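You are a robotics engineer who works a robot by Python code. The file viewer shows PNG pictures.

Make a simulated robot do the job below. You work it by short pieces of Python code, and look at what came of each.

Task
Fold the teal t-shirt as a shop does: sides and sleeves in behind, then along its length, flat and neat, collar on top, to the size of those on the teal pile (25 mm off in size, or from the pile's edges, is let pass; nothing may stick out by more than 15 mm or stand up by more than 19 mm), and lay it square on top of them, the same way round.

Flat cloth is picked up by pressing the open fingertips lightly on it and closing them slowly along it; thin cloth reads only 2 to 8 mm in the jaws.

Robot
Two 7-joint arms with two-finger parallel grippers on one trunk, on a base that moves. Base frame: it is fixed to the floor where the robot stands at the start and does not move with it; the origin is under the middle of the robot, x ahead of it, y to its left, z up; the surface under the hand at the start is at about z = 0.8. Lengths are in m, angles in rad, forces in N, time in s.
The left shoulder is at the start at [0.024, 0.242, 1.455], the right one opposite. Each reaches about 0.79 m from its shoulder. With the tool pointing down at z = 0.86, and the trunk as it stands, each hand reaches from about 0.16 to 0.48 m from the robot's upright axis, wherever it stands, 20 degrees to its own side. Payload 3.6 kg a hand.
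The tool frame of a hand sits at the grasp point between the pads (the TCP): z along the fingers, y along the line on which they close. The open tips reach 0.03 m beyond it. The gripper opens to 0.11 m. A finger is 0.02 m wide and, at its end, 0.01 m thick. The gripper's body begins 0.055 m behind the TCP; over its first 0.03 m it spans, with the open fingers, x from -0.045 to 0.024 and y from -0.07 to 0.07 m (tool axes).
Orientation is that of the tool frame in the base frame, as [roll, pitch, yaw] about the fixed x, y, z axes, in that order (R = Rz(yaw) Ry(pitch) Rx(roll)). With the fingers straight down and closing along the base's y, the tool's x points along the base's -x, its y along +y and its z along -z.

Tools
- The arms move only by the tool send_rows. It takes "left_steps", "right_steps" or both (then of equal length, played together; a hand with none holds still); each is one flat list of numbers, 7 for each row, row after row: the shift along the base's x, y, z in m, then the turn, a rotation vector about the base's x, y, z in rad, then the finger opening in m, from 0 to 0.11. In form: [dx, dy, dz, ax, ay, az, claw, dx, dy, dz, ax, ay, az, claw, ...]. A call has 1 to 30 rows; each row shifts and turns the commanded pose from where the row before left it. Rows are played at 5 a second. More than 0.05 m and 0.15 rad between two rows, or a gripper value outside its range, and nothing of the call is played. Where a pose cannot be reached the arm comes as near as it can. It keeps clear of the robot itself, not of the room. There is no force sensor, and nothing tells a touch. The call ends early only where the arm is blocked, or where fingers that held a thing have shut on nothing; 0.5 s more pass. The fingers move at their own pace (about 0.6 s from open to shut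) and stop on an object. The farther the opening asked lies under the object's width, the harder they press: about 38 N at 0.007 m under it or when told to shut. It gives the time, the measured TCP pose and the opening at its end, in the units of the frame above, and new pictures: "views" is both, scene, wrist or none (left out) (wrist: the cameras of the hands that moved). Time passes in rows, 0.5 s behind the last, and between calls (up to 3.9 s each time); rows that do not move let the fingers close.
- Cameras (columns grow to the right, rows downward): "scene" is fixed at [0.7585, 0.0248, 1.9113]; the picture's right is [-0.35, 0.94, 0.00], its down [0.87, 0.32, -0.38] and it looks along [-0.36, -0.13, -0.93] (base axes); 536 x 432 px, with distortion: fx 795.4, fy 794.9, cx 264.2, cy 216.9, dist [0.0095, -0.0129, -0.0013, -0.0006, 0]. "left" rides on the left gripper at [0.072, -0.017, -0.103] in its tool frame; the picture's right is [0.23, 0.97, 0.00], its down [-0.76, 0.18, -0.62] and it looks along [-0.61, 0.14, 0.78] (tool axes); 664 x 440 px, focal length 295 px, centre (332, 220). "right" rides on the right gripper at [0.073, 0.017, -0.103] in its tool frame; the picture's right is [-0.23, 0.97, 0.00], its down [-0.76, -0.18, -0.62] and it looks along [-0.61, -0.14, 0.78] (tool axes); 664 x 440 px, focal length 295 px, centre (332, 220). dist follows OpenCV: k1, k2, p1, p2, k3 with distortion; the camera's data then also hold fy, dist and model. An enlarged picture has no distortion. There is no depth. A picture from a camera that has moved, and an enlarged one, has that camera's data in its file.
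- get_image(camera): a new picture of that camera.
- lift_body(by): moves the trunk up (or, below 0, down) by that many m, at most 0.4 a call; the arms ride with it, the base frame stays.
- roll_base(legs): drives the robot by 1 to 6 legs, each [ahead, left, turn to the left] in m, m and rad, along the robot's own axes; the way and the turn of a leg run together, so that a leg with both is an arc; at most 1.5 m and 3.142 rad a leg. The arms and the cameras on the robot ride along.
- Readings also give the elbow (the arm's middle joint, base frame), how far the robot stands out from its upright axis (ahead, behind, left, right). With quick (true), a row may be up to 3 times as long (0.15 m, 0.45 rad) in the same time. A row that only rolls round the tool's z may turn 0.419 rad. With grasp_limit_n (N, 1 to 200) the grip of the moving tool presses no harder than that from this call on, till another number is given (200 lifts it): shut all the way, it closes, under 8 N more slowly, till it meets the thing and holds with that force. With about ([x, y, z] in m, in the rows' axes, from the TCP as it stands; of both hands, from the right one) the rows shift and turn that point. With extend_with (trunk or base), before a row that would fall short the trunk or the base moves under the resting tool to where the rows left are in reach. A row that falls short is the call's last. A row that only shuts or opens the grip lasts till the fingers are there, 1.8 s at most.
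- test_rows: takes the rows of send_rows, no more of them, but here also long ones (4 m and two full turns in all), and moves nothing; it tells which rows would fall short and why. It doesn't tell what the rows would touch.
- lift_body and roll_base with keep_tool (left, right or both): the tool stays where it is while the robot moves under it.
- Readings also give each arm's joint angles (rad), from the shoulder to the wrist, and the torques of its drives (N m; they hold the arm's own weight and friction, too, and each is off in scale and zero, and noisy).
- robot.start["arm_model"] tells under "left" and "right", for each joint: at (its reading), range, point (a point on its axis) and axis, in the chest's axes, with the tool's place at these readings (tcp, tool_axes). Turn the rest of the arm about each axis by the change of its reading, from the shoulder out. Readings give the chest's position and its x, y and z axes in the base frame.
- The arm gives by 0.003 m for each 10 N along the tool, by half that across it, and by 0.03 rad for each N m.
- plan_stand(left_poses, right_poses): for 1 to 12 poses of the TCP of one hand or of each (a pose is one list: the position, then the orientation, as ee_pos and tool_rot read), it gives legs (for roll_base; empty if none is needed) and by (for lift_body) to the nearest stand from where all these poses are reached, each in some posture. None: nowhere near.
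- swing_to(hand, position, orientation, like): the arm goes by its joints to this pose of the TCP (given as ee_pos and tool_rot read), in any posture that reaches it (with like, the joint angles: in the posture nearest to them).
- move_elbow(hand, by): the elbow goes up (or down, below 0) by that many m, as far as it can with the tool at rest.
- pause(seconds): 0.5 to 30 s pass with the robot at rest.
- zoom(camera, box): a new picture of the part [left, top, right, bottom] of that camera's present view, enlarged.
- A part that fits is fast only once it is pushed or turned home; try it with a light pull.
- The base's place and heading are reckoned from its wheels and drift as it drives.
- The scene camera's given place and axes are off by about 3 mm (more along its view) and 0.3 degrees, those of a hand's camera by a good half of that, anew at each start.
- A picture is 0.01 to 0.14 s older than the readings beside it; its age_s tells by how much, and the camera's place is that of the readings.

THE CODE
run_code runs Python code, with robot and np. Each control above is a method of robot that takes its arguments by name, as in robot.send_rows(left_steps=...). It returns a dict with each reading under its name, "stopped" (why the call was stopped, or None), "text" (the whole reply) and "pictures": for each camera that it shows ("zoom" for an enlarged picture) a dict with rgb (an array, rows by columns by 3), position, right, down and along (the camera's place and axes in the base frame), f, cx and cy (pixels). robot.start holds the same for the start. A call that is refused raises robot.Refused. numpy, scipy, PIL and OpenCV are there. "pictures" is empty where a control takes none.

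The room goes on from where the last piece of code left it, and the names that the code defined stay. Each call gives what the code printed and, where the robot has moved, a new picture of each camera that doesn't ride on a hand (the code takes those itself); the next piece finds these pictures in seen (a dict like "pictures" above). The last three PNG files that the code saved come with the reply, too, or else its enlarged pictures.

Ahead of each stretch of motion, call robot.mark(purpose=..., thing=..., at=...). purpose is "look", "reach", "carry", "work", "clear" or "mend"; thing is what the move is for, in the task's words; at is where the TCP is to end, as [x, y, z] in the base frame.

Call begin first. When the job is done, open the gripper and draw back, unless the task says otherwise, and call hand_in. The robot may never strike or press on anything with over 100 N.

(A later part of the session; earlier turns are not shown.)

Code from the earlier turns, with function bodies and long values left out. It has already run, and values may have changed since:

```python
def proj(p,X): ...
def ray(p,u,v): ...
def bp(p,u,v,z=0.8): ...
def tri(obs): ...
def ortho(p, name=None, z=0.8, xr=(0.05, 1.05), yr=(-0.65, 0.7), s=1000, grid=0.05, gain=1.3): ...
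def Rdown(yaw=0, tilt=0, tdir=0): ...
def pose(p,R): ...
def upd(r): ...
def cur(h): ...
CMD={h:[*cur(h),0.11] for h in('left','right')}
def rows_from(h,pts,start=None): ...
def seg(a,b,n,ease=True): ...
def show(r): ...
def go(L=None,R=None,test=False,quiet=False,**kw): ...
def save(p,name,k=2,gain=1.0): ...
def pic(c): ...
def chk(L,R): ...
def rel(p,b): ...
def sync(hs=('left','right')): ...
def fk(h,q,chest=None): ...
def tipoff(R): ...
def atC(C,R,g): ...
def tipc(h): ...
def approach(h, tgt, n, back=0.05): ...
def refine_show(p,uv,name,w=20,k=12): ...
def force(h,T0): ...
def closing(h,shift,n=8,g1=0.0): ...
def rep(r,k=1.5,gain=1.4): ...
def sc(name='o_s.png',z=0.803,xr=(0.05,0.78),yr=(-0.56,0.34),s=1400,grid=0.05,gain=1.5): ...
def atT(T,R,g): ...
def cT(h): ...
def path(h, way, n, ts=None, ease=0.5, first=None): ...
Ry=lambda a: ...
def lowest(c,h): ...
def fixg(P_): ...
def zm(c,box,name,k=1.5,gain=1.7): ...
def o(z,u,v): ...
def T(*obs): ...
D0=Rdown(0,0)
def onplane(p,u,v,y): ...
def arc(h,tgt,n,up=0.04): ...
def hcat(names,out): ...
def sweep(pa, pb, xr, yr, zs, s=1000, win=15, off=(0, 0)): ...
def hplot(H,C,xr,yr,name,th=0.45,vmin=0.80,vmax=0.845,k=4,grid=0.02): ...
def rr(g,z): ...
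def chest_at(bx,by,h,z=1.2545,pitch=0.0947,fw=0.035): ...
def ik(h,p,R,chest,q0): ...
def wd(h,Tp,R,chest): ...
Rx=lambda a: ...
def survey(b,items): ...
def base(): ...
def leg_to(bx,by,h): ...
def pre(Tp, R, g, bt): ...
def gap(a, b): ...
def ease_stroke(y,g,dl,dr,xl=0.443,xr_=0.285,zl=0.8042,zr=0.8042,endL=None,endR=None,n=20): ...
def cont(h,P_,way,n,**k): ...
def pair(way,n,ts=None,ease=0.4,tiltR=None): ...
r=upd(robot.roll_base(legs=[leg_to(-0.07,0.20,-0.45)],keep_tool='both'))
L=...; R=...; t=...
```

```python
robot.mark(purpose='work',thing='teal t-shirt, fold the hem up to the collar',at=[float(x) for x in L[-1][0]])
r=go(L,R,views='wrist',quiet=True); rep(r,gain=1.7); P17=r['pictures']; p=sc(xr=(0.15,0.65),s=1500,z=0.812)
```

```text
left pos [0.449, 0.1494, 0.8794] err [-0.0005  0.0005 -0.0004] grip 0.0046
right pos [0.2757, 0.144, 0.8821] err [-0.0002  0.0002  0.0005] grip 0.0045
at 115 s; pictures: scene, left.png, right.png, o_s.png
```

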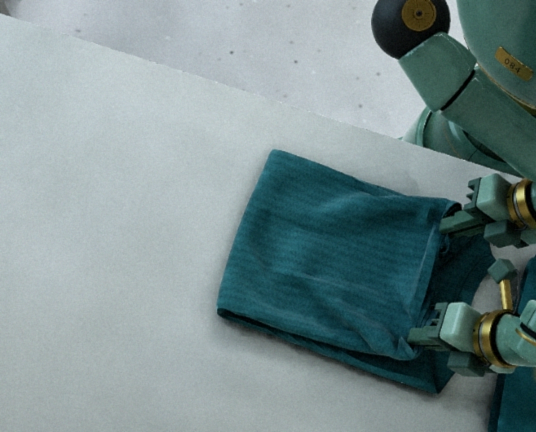

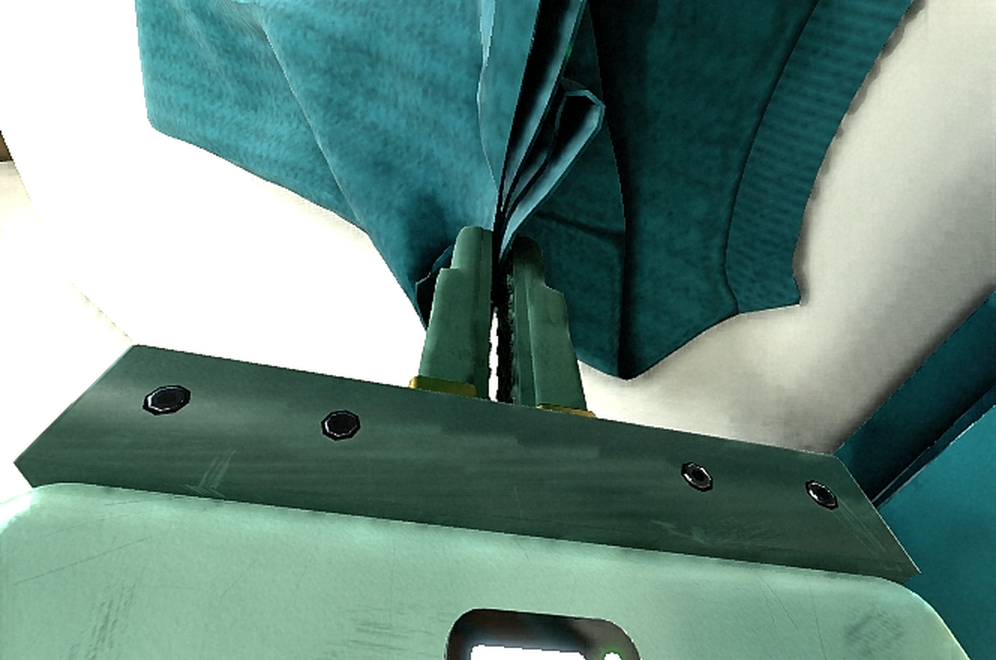

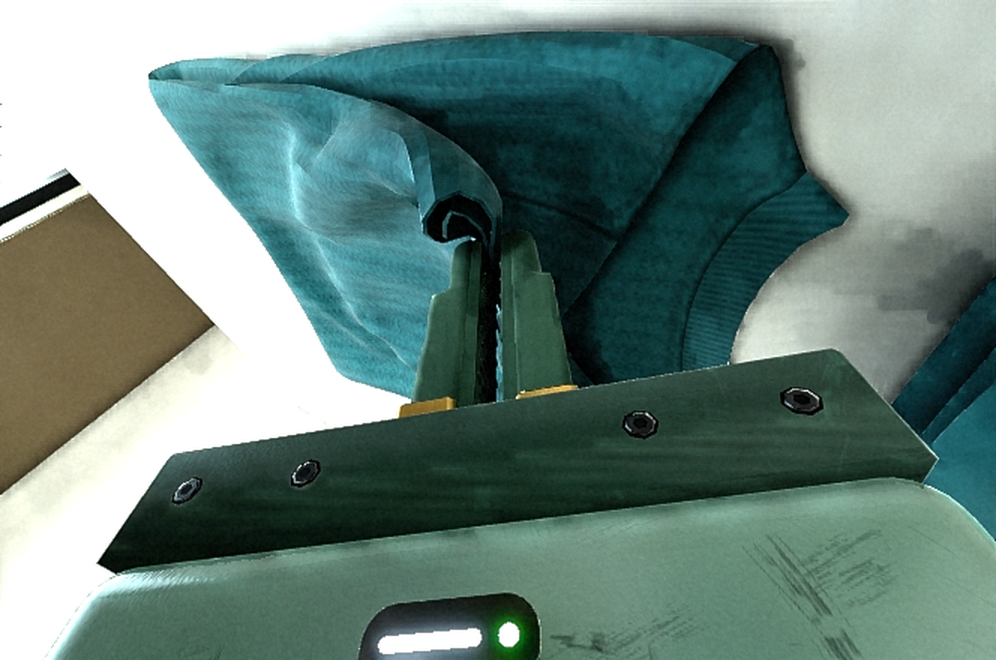

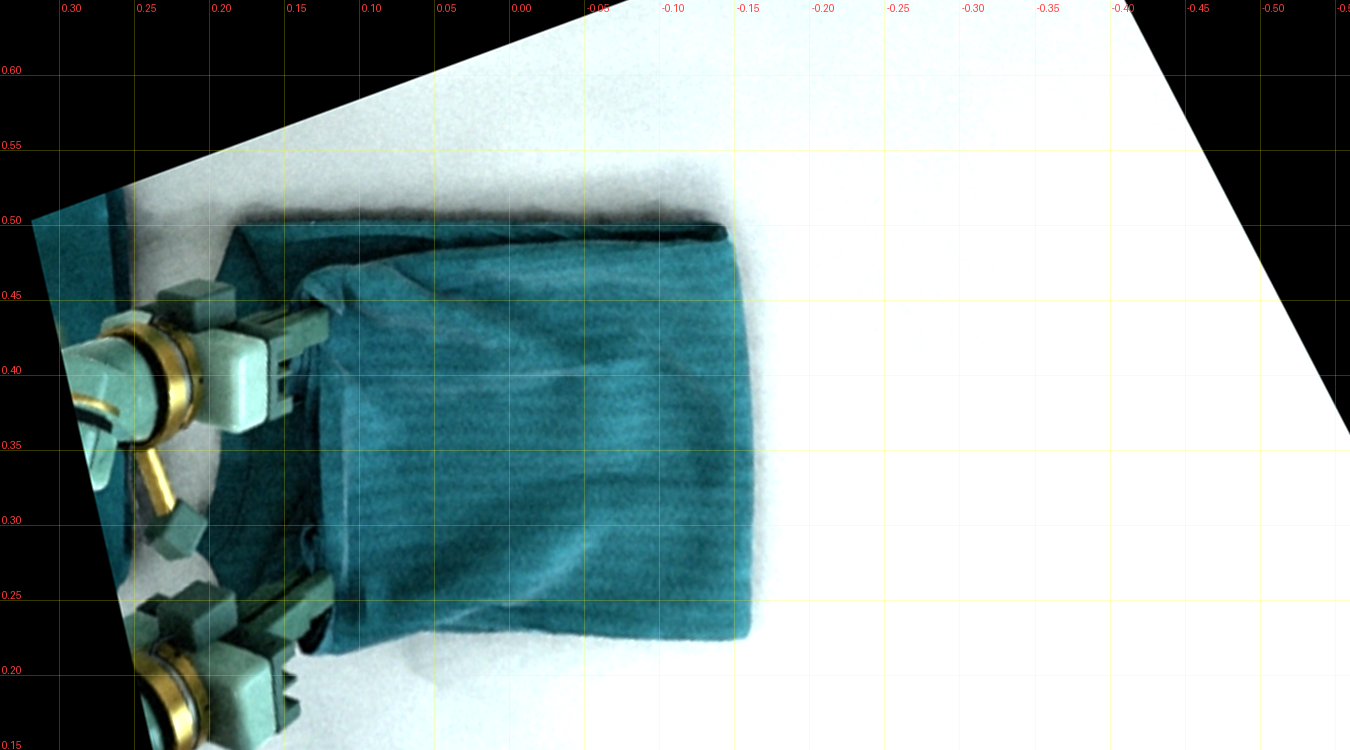

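```python
z=zm('scene',[330,170,520,400],'z1.png',1.9,2.0)
z=zm('right',[200,40,420,230],'z2.png',1.5,2.0)
z=zm('left',[230,0,450,240],'z3.png',1.5,2.0)
```

```text
at 115 s; pictures: z1.png, z2.png, z3.png
```

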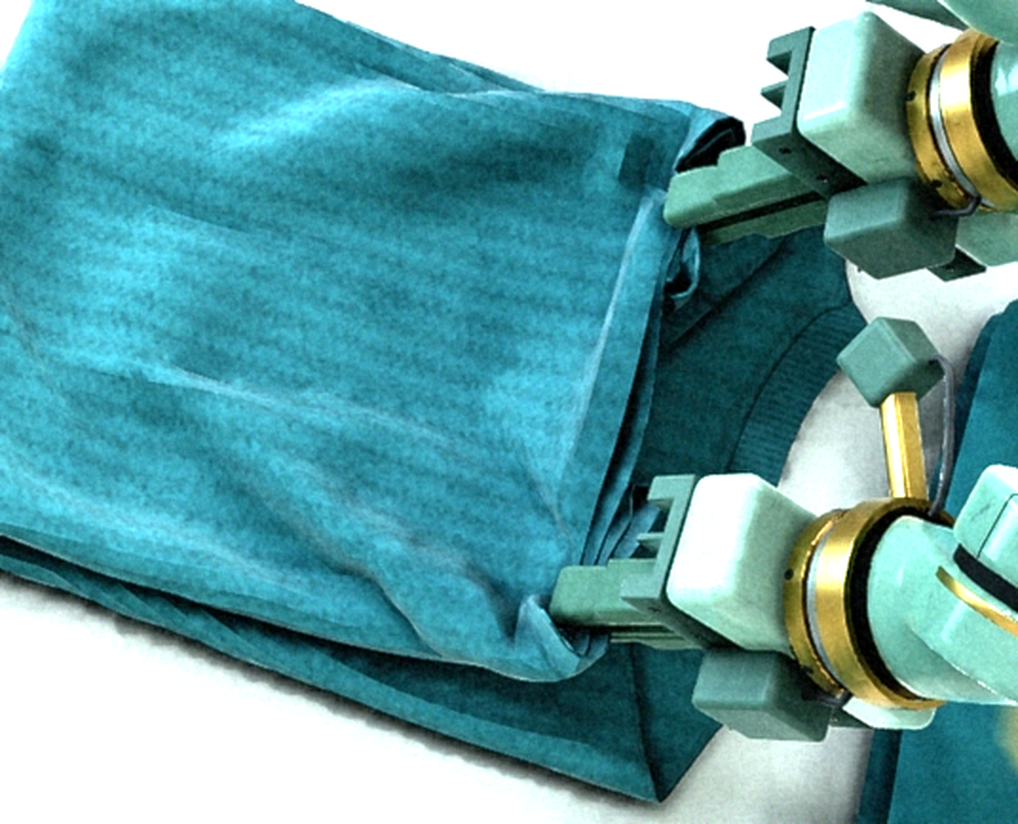

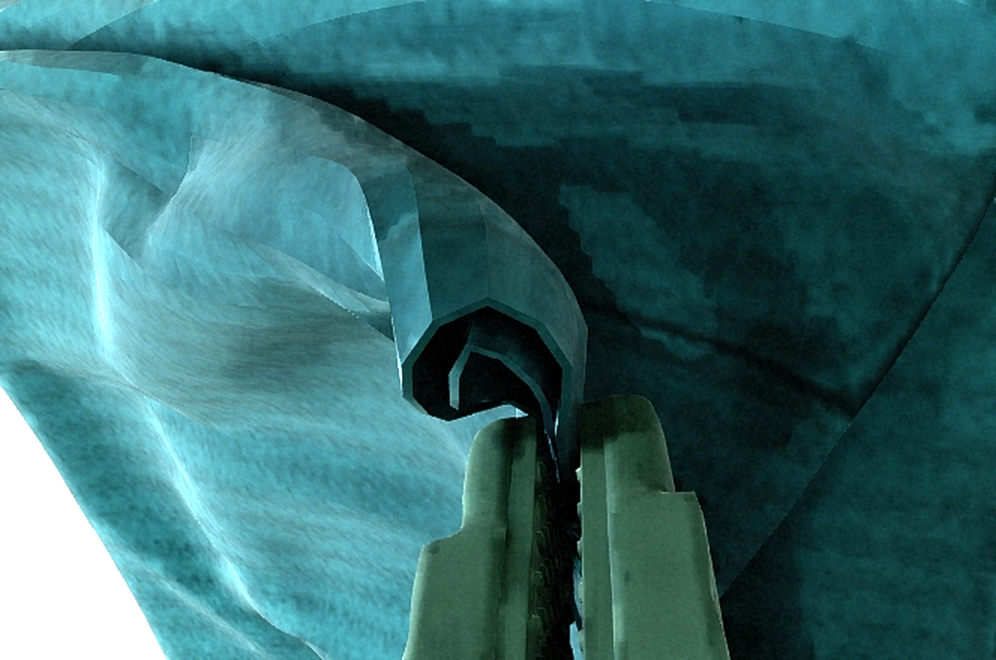

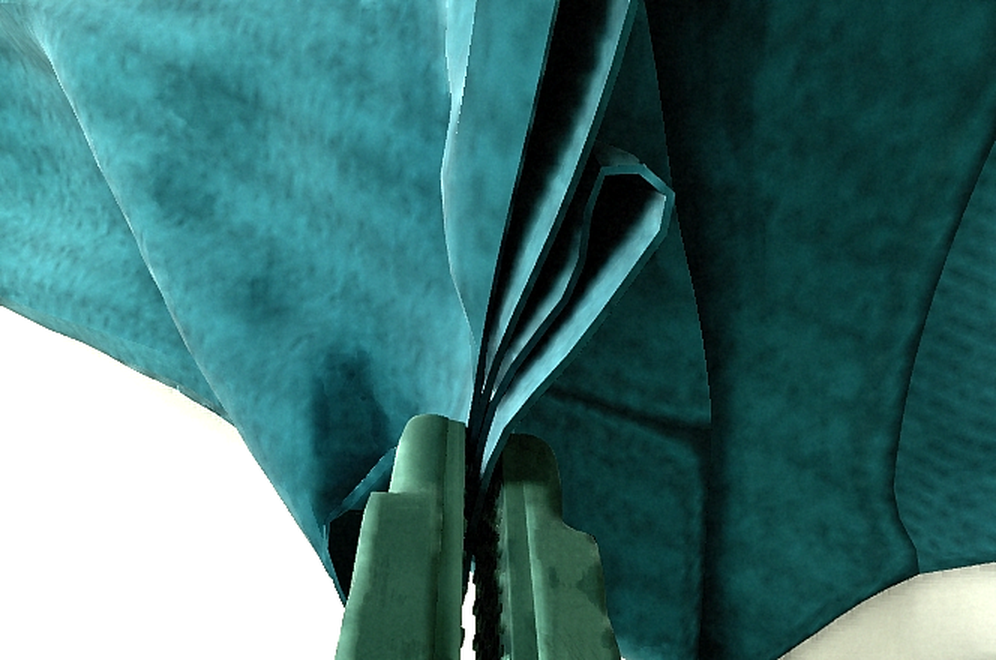

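```python
NR=Rdown(0,0.12)
ts=[0,0.27,0.5,0.8,1]
L=path('left',[([0.452,0.146,0.838],Rx(-0.58)*D0,0),([0.454,0.160,0.828],Rx(-0.4)*D0,0.035),([0.458,0.198,0.826],Rx(-0.1)*D0,0.04),([0.456,0.195,0.875],Rx(0.0)*D0,0.05)],18,ts,ease=0.1)
R=path('right',[([0.279,0.156,0.840],Rx(-0.58)*NR,0),([0.277,0.169,0.830],Rx(-0.4)*NR,0.035),([0.273,0.202,0.828],Rx(-0.1)*NR,0.04),([0.275,0.198,0.877],Rx(0.0)*NR,0.05)],18,ts,ease=0.1)
fixg(L);fixg(R)
def pileclear(c):
    M=c[1].as_matrix(); pts=np.array([c[0]+M@np.array([x,y,z]) for x in(-0.045,0.024) for y in np.linspace(-0.07,0.07,8) for z in(-0.055,-0.085)]+[c[0]+M@np.array([0,c[2]/2+0.02,z]) for z in np.linspace(-0.055,0.03,8)])
    dy=0.25-pts[:,1]; dz=pts[:,2]-0.857; return np.where((dy>0)&(dz>0),np.hypot(dy,dz),np.maximum(dy,dz)).min().round(3)
print([pileclear(c) for c in L],[pileclear(c) for c in R],[round(c[2],3) for c in L])
L1,R1=L[:5],R[:5]
t=go(L,R,test=True)
if 'every row' in t['text']:
    r=go(L1,R1,quiet=True); rep(r); p=sc(xr=(0.15,0.65),s=1500,z=0.812)
```

```text
[np.float64(0.027), np.float64(0.023), np.float64(0.02), np.float64(0.016), np.float64(0.014), np.float64(0.015), np.float64(0.017), np.float64(0.019), np.float64(0.022), np.float64(0.027), np.float64(0.024), np.float64(0.017), np.float64(0.011), np.float64(0.008), np.float64(0.009), np.float64(0.009), np.float64(0.01), np.float64(0.021)] [np.float64(0.028), np.float64(0.022), np.float64(0.018), np.float64(0.015), np.float64(0.013), np.float64(0.014), np.float64(0.016), np.float64(0.018), np.float64(0.021), np.float64(0.024), np.float64(0.018), np.float64(0.012), np.float64(0.007), np.float64(0.005), np.float64(0.005), np.float64(0.005), np.float64(0.006), np.float64(0.021)] [0.0, 0.0, 0.0, 0.0, 0.0, 0.009, 0.017, 0.026, 0.035, 0.036, 0.037, 0.038, 0.039,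 0.04, 0.042, 0.045, 0.047, 0.05]
right hand would fall short: row 3, 4, 5 (row 3: the arm would meet the robot's body; short by 0.006 m and 0.0 rad; another posture of the arm reaches the last pose; with extend_with the robot looks for a place from which the rows are in reach)
at 115 s; pictures: scene
```

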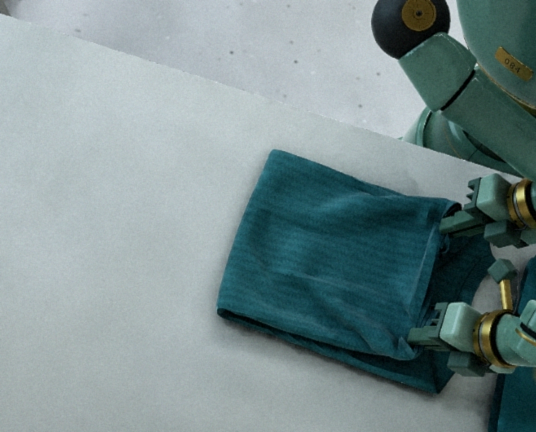

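```python
L1=path('left',[([0.452,0.146,0.838],Rx(-0.52)*D0,0)],4)
R1=path('right',[([0.279,0.156,0.840],Rx(-0.46)*Rdown(0,0.1),0)],4)
t=go(L1,R1,test=True)
if 'every row' in t['text']:
    robot.mark(purpose='work',thing='teal t-shirt, fold the hem up to the collar',at=[float(x) for x in L1[-1][0]])
    r=go(L1,R1,quiet=True); rep(r); p=sc(xr=(0.15,0.65),s=1500,z=0.812)
```

```text
every row is in reach
left pos [0.4522, 0.1614, 0.8635] err [ 0.0002  0.0005 -0.0005] grip 0.0046
right pos [0.276, 0.1692, 0.8664] err [-0.     -0.0001 -0.0003] grip 0.0045
at 116 s; pictures: scene, o_s.png
```

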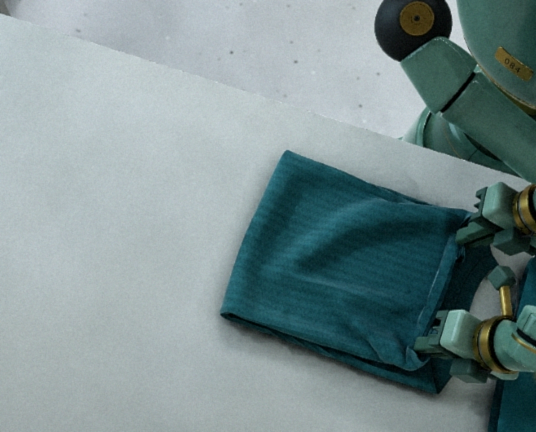

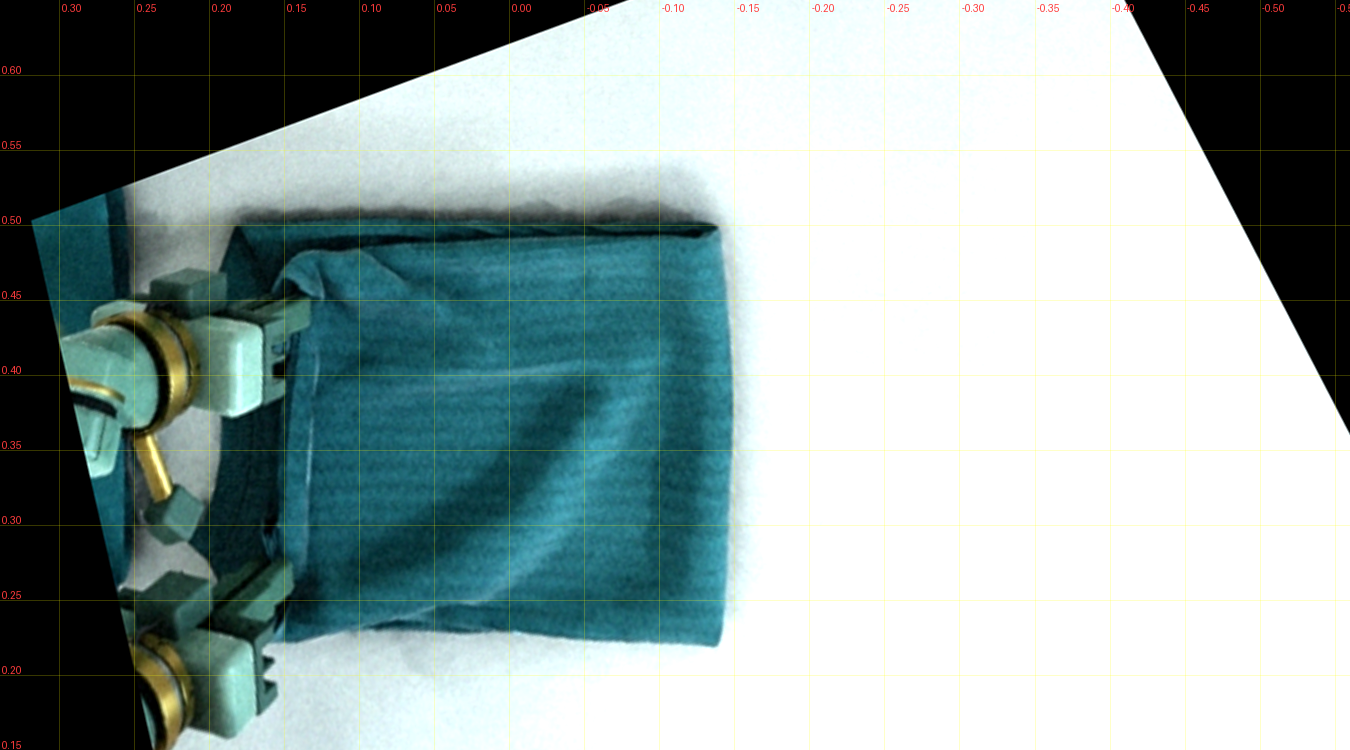

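```python
NR=Rdown(0,0.1)
ts=[0,0.33,0.7,1]
L=path('left',[([0.454,0.156,0.833],Rx(-0.36)*D0,0.035),([0.459,0.190,0.829],Rx(-0.08)*D0,0.036),([0.457,0.18,0.885],D0,0.05)],14,ts,ease=0.1)
R=path('right',[([0.277,0.163,0.835],Rx(-0.32)*NR,0.035),([0.274,0.192,0.831],Rx(-0.08)*NR,0.036),([0.276,0.182,0.887],NR,0.05)],14,ts,ease=0.1)
for P_ in(L,R):
    P_[0][2]=max(P_[0][2],0.012)
print(min(pileclear(c) for c in L+R),[round(c[2],3) for c in L])
t=go(L,R,test=True)
if 'every row' in t['text']:
    robot.mark(purpose='clear',thing='teal t-shirt, hem',at=[float(x) for x in L[-1][0]])
    r=go(L,R,quiet=True,views='wrist'); rep(r,gain=1.8); P18=r['pictures']; p=sc(xr=(0.15,0.65),s=1500,z=0.82)
```

```text
0.018 [0.012, 0.014, 0.022, 0.029, 0.035, 0.035, 0.035, 0.036, 0.036, 0.037, 0.04, 0.044, 0.047, 0.05]
every row is in reach
left pos [0.4568, 0.1803, 0.9148] err [-0.0002  0.0003 -0.0002] grip 0.0498
right pos [0.2728, 0.1826, 0.9171] err [-0.0002  0.0006  0.0002] grip 0.0501
at 120 s; pictures: scene, left.png, right.png, o_s.png
```

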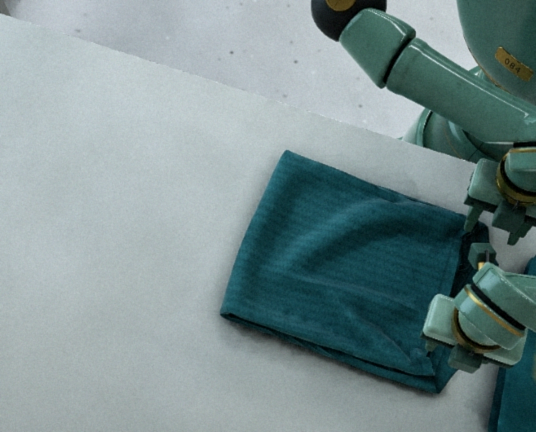

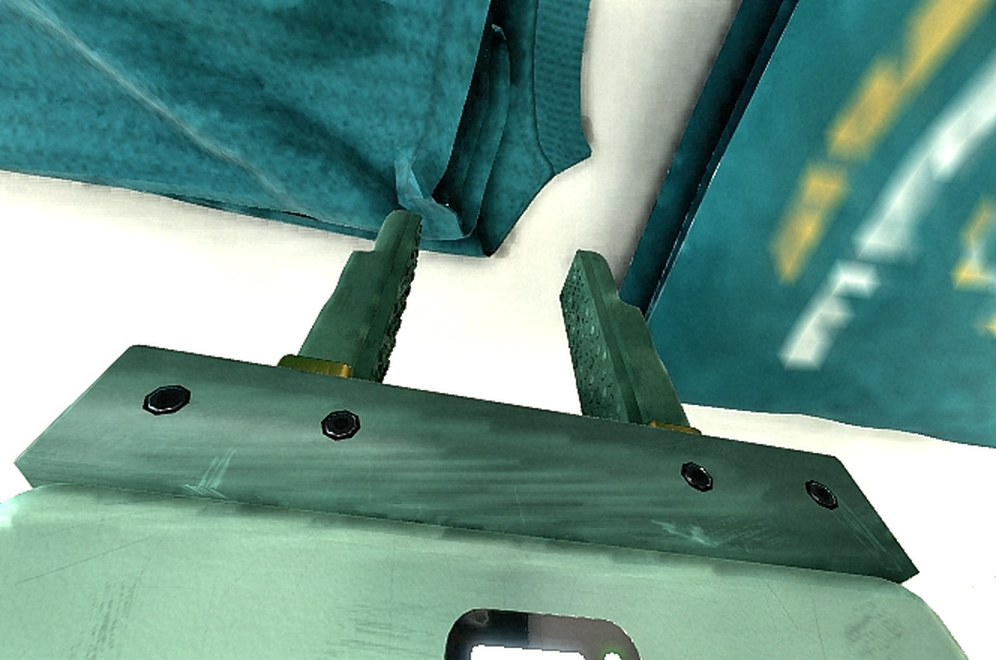

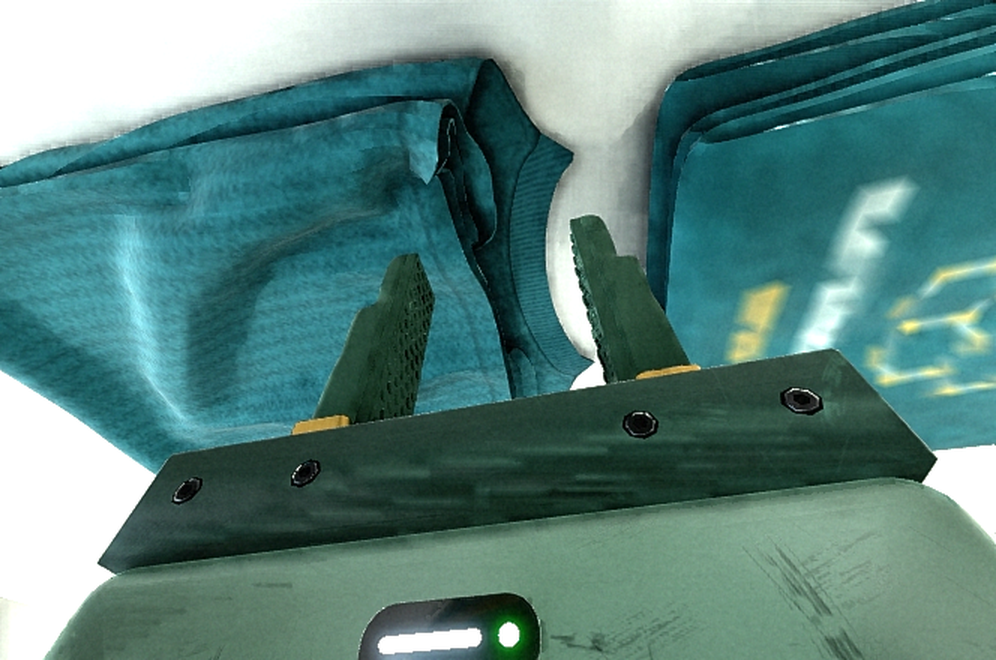

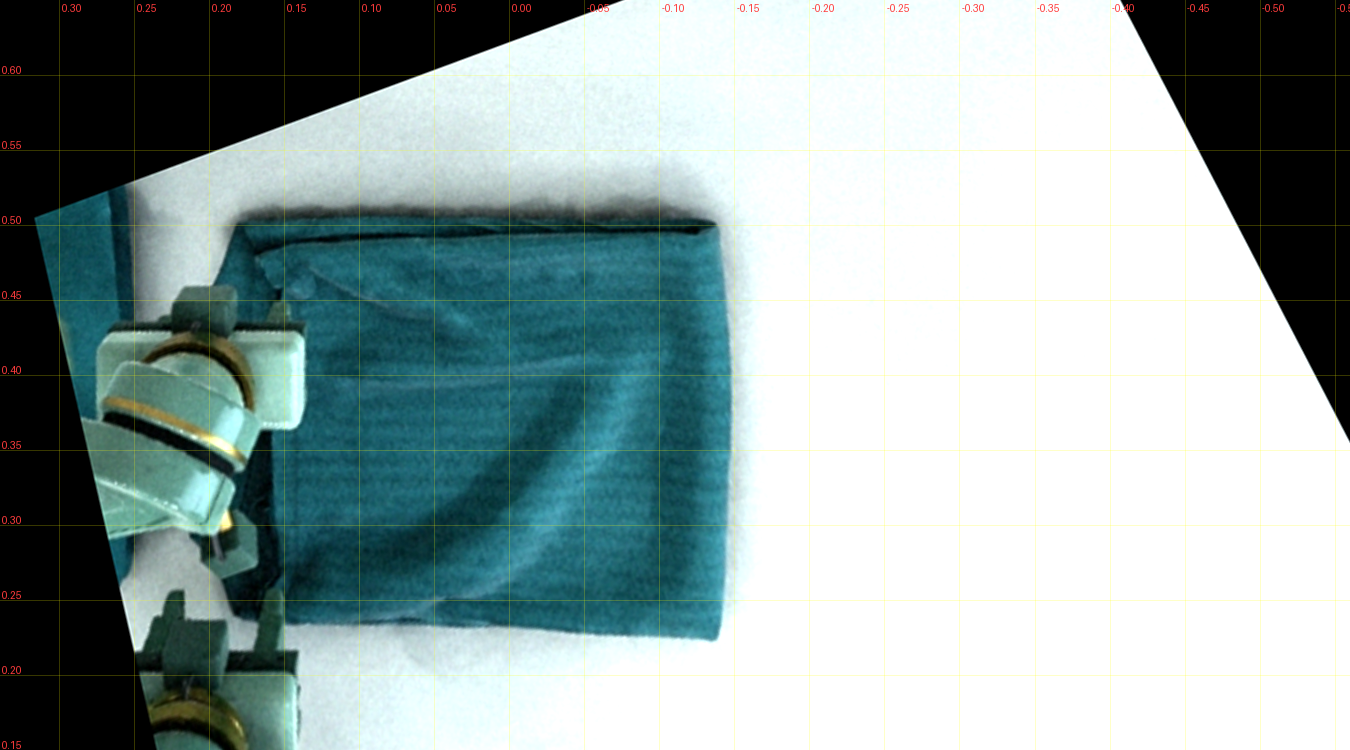

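```python
ZL=zm('left',[220,20,400,190],'z1.png',1.5,2.0)
ZR=zm('right',[200,20,400,200],'z2.png',1.5,2.0)
ZS=zm('scene',[340,180,500,400],'z3.png',2.0,2.2)
```

```text
at 120 s; pictures: z1.png, z2.png, z3.png
```

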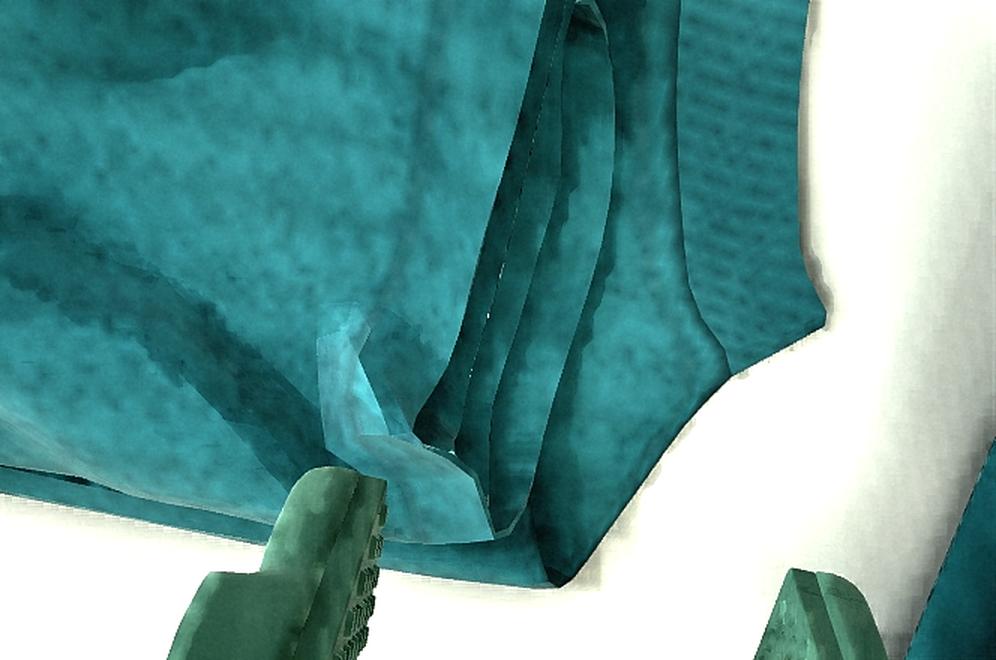

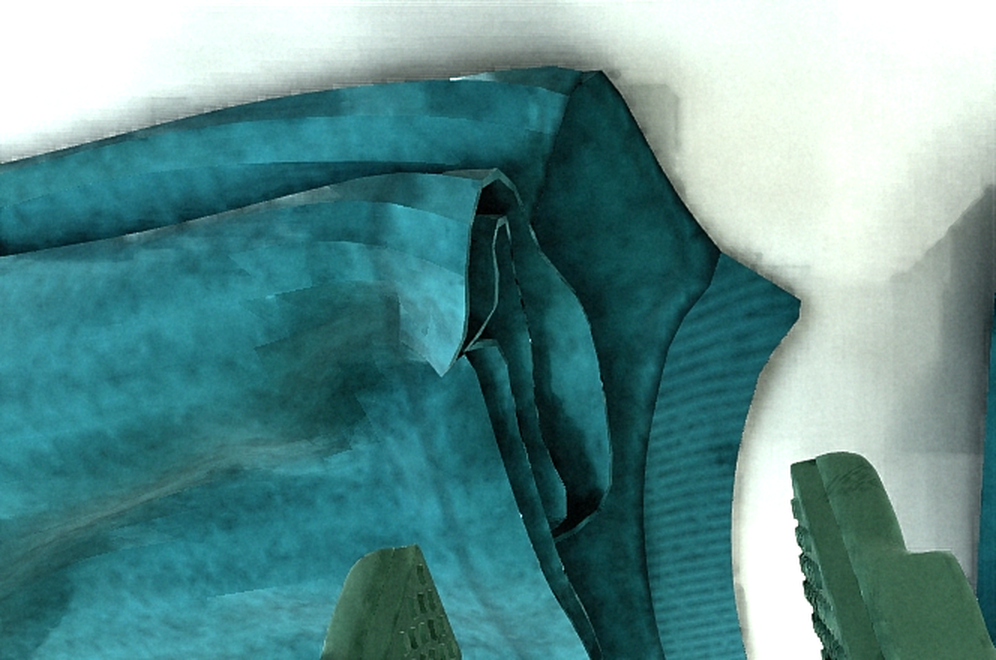

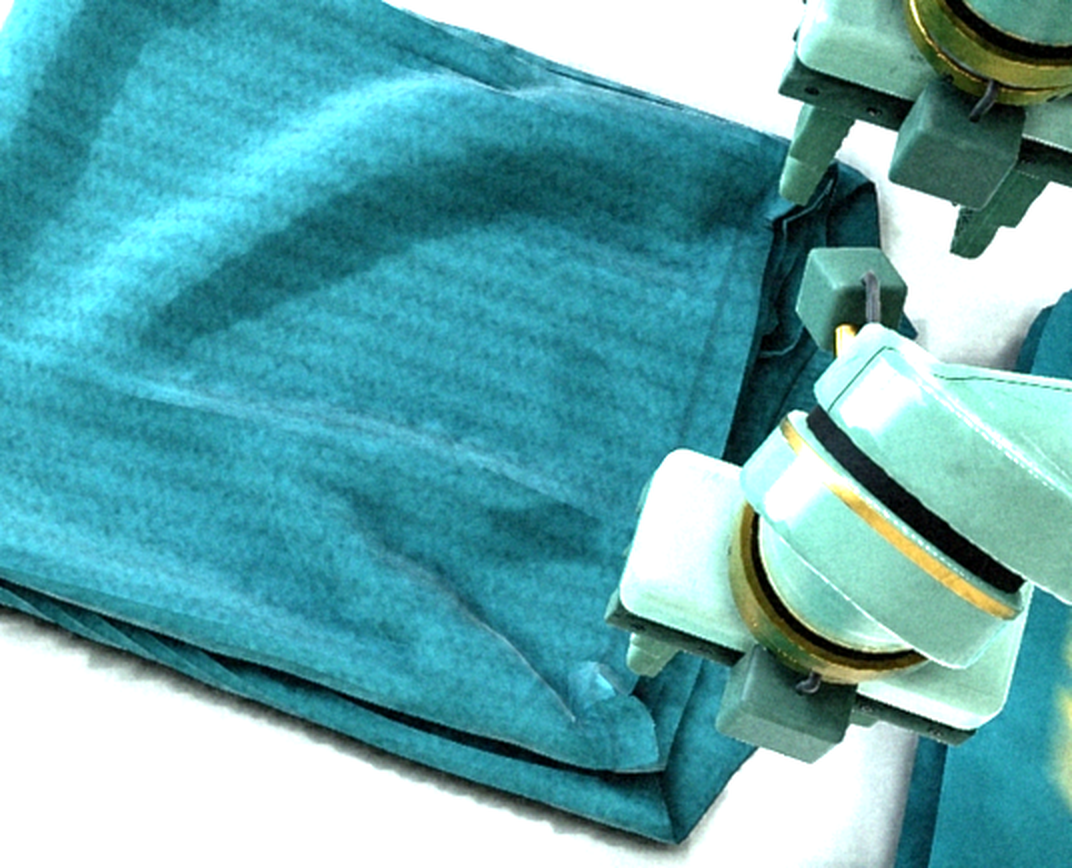

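```python
print('near pleat',T((ZS,775,222),(ZR,443,376)))
print('far corner',T((ZS,662,768),(ZL,497,538)))
print('far shoulder',T((ZS,678,842),(ZL,560,587)))
ZSn=robot.zoom(camera='scene',box=[210,140,510,400])['pictures']['zoom']
ZSa=robot.zoom(camera='scene',box=[210,140,370,270])['pictures']['zoom']
ZRn=robot.zoom(camera='right',box=[0,30,420,310])['pictures']['zoom']
ZLn=robot.zoom(camera='left',box=[0,0,400,200])['pictures']['zoom']
zs=np.arange(0.798,0.865,0.001)
best=[(sweep(ZSn,ZRn,(0.25,0.45),(-0.1,0.12),zs,off=(0,dy))[1].mean(),dy) for dy in np.arange(-0.006,0.0061,0.002)]; print(max(best))
H,C=sweep(ZSn,ZRn,(0.21,0.52),(-0.17,0.23),zs,off=(0,max(best)[1]),win=18); hplot(H,C,(0.21,0.52),(-0.17,0.23),'h.png',vmax=0.86,k=3,th=0.35)
best=[(sweep(ZSn,ZLn,(0.4,0.49),(0.0,0.14),zs,off=(0,dy))[1].mean(),dy) for dy in np.arange(-0.006,0.0061,0.002)]; print(max(best))
H,C=sweep(ZSn,ZLn,(0.36,0.52),(-0.1,0.23),zs,off=(0,max(best)[1]),win=15); hplot(H,C,(0.36,0.52),(-0.1,0.23),'h2.png',vmax=0.86,k=3,th=0.35)
```

```text
near pleat ([0.2717, 0.153, 0.8289], [[0.1, -0.1], [-0.3, -0.1]])
far corner ([0.481, 0.1693, 0.8289], [[1.4, 0.5], [-3.4, -1.2]])
far shoulder ([0.4989, 0.1845, 0.8096], [[1.9, 0.6], [-4.1, -1.2]])
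(np.float32(0.53522044), np.float64(0.0))
(np.float32(0.43807417), np.float64(-0.002))
at 120 s; pictures: h.png, h2.png
```

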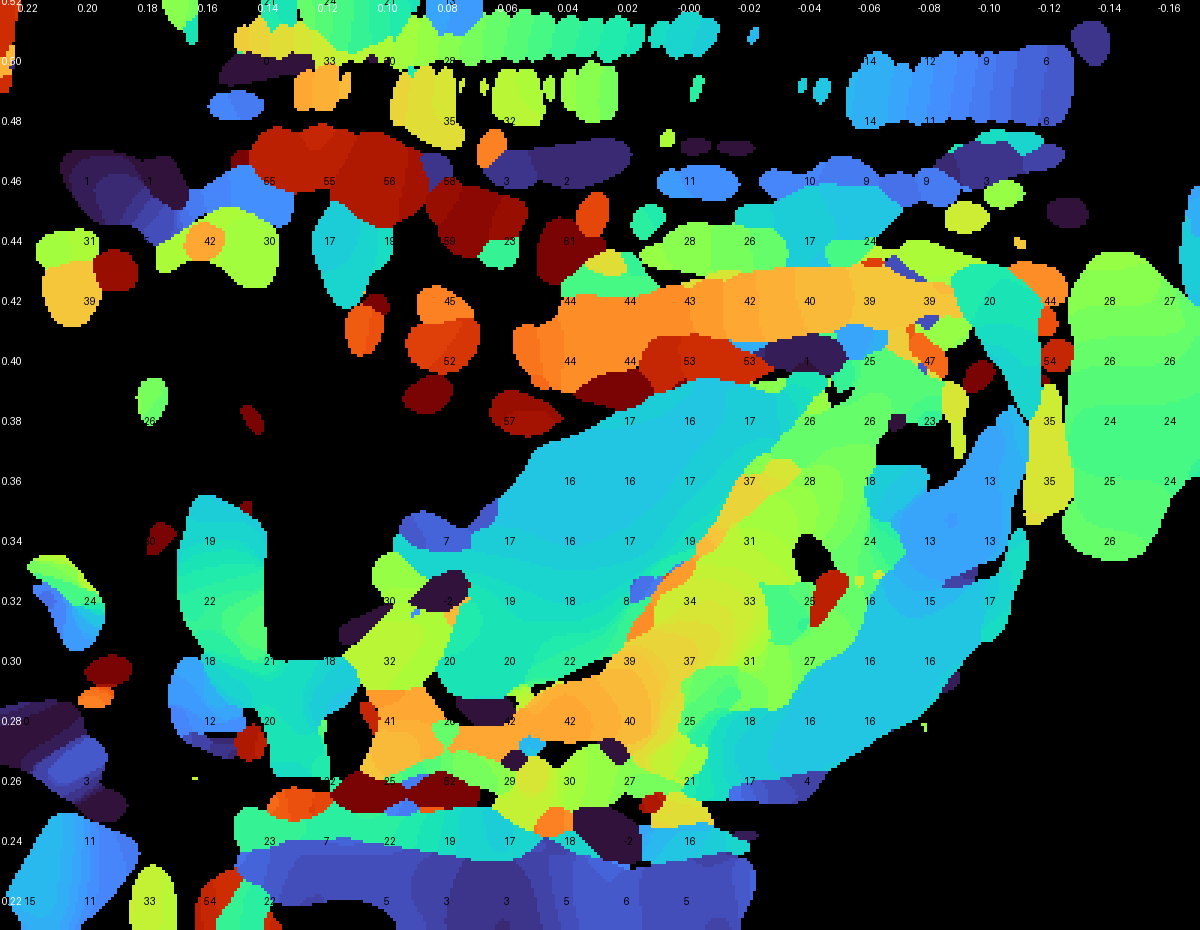

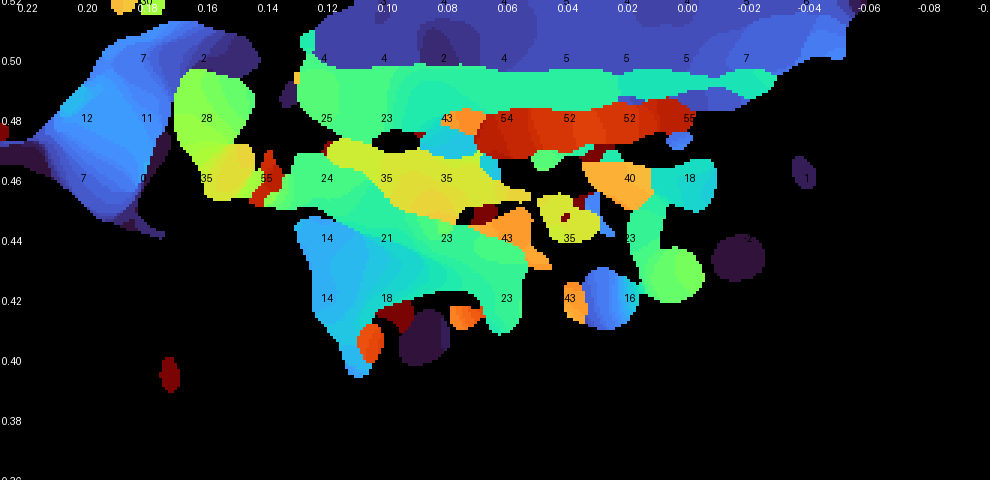

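```python
def tr(x,y,z,R,g): return (atC([x,y,z],R,g)[0]+0.03*R.as_matrix()[:,2],R,g)
N=Rdown(0,0.3); N2=Rdown(0,0.12); y=0.094; g=0.11
ts=[0,0.25,0.42,0.82,1]
L=path('left',[([0.455,y,0.86],D0,g),([0.455,y,0.8165],D0,g),([0.497,y,0.8175],D0,g),([0.49,y-0.02,0.875],D0,0.09)],20,ts,ease=0.1)
R=path('right',[tr(0.305,y,0.86,N,g),tr(0.305,y,0.818,N,g),tr(0.235,y,0.818,N2,g),tr(0.245,y-0.02,0.875,N2,0.09)],20,ts,ease=0.1)
print(min(gap(a,b) for a,b in zip(L,R)))
t=go(L,R,test=True)
if 'every row' in t['text']:
    robot.mark(purpose='work',thing='teal t-shirt, smooth the folded hem half',at=[float(x) for x in L[-1][0]])
    r=go(L,R,quiet=True,views='wrist'); rep(r,gain=1.8); P19=r['pictures']; p=sc(xr=(0.15,0.65),s=1500,z=0.82)
```

```text
0.035
every row is in reach
left pos [0.4903, 0.0743, 0.9055] err [0.0003 0.0003 0.0005] grip 0.0902
right pos [0.251, 0.0742, 0.9057] err [-0.0003  0.0002 -0.0003] grip 0.0901
at 125 s; pictures: scene, left.png, right.png, o_s.png
```

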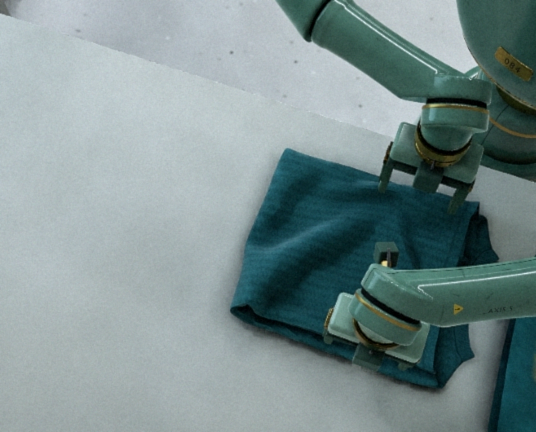

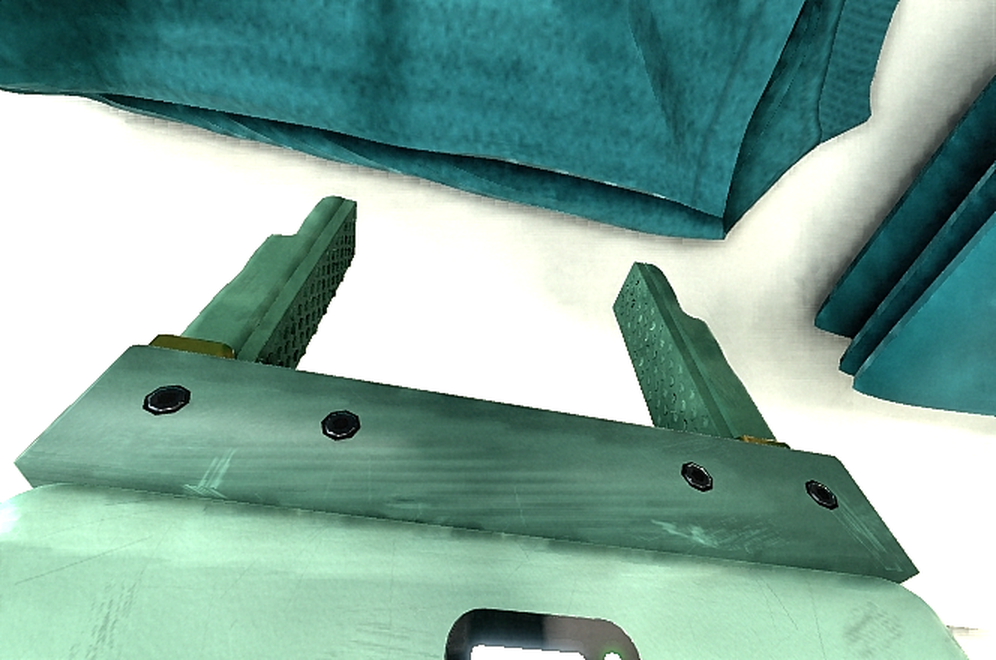

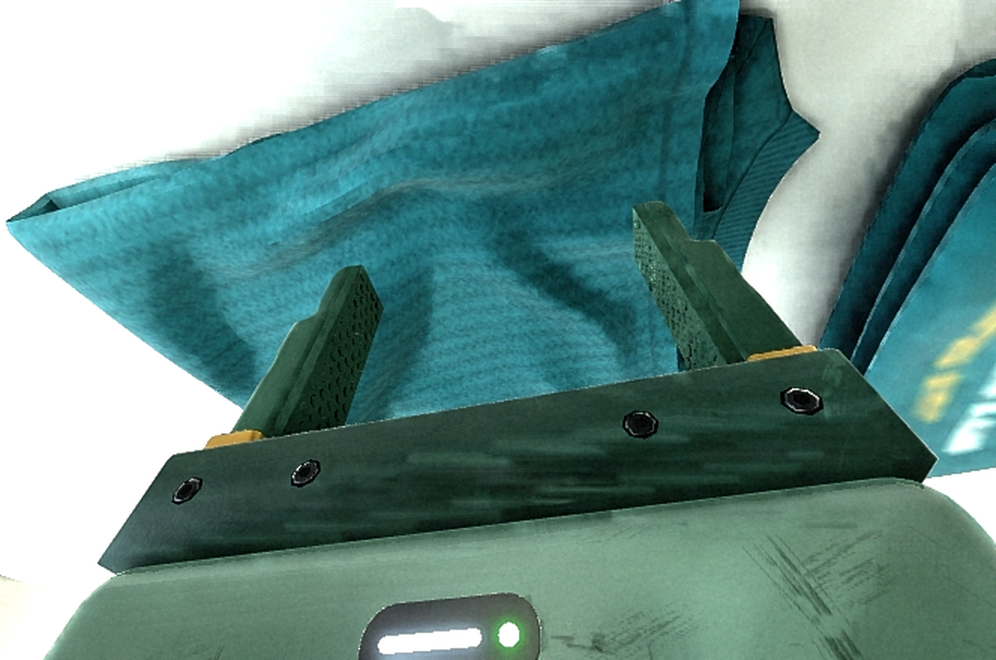

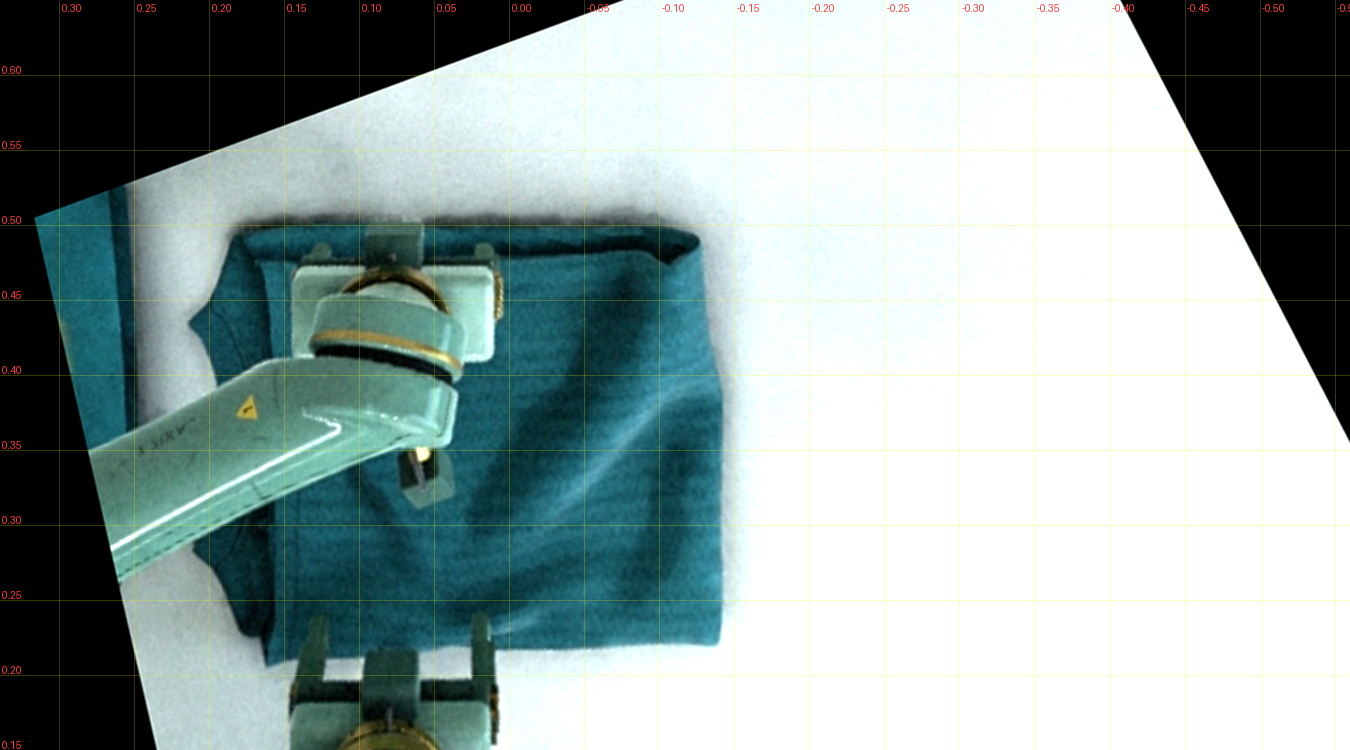

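```python
robot.mark(purpose='reach',thing='teal t-shirt, folded edge',at=[0.49,-0.10,0.905])
r=upd(robot.roll_base(legs=[leg_to(-0.065,0.03,-0.45)])); show(r); sync(); print(cT('left'),cT('right'))
P20={c:pic(c) for c in('left','right','scene')}
save(P20['left'],'left.png',1.5,1.8); save(P20['right'],'right.png',1.5,1.8); p=sc(xr=(0.15,0.65),s=1500,z=0.82)
```

```text
stopped: None
  clock 126.5
  left_ee_pos [0.5032, -0.1023, 0.9049]
  left_tool_rot [-3.14, -0.003, -3.14]
  left_grip_width 0.0902
  left_joint angles [1.042, 0.185, -0.881, 1.068, 1.471, -2.059, 1.759]
  left_elbow [0.3451, 0.1411, 1.087]
  right_ee_pos [0.2641, -0.1027, 0.906]
  right_tool_rot [3.142, 0.12, -3.138]
  right_grip_width 0.0901
  right_joint angles [1.173, 0.204, -1.602, 1.861, 1.555, -1.869, 1.806]
  right_elbow [0.1161, -0.363, 1.105]
  chest position [-0.0291, 0.0125, 1.2547]
  robot x, y, heading [-0.0622, 0.0269, -0.441]
[ 0.50311008 -0.10234792  0.87490017] [ 0.26769139 -0.10269932  0.87621574]
at 127 s; pictures: scene, left.png, right.png, o_s.png
```

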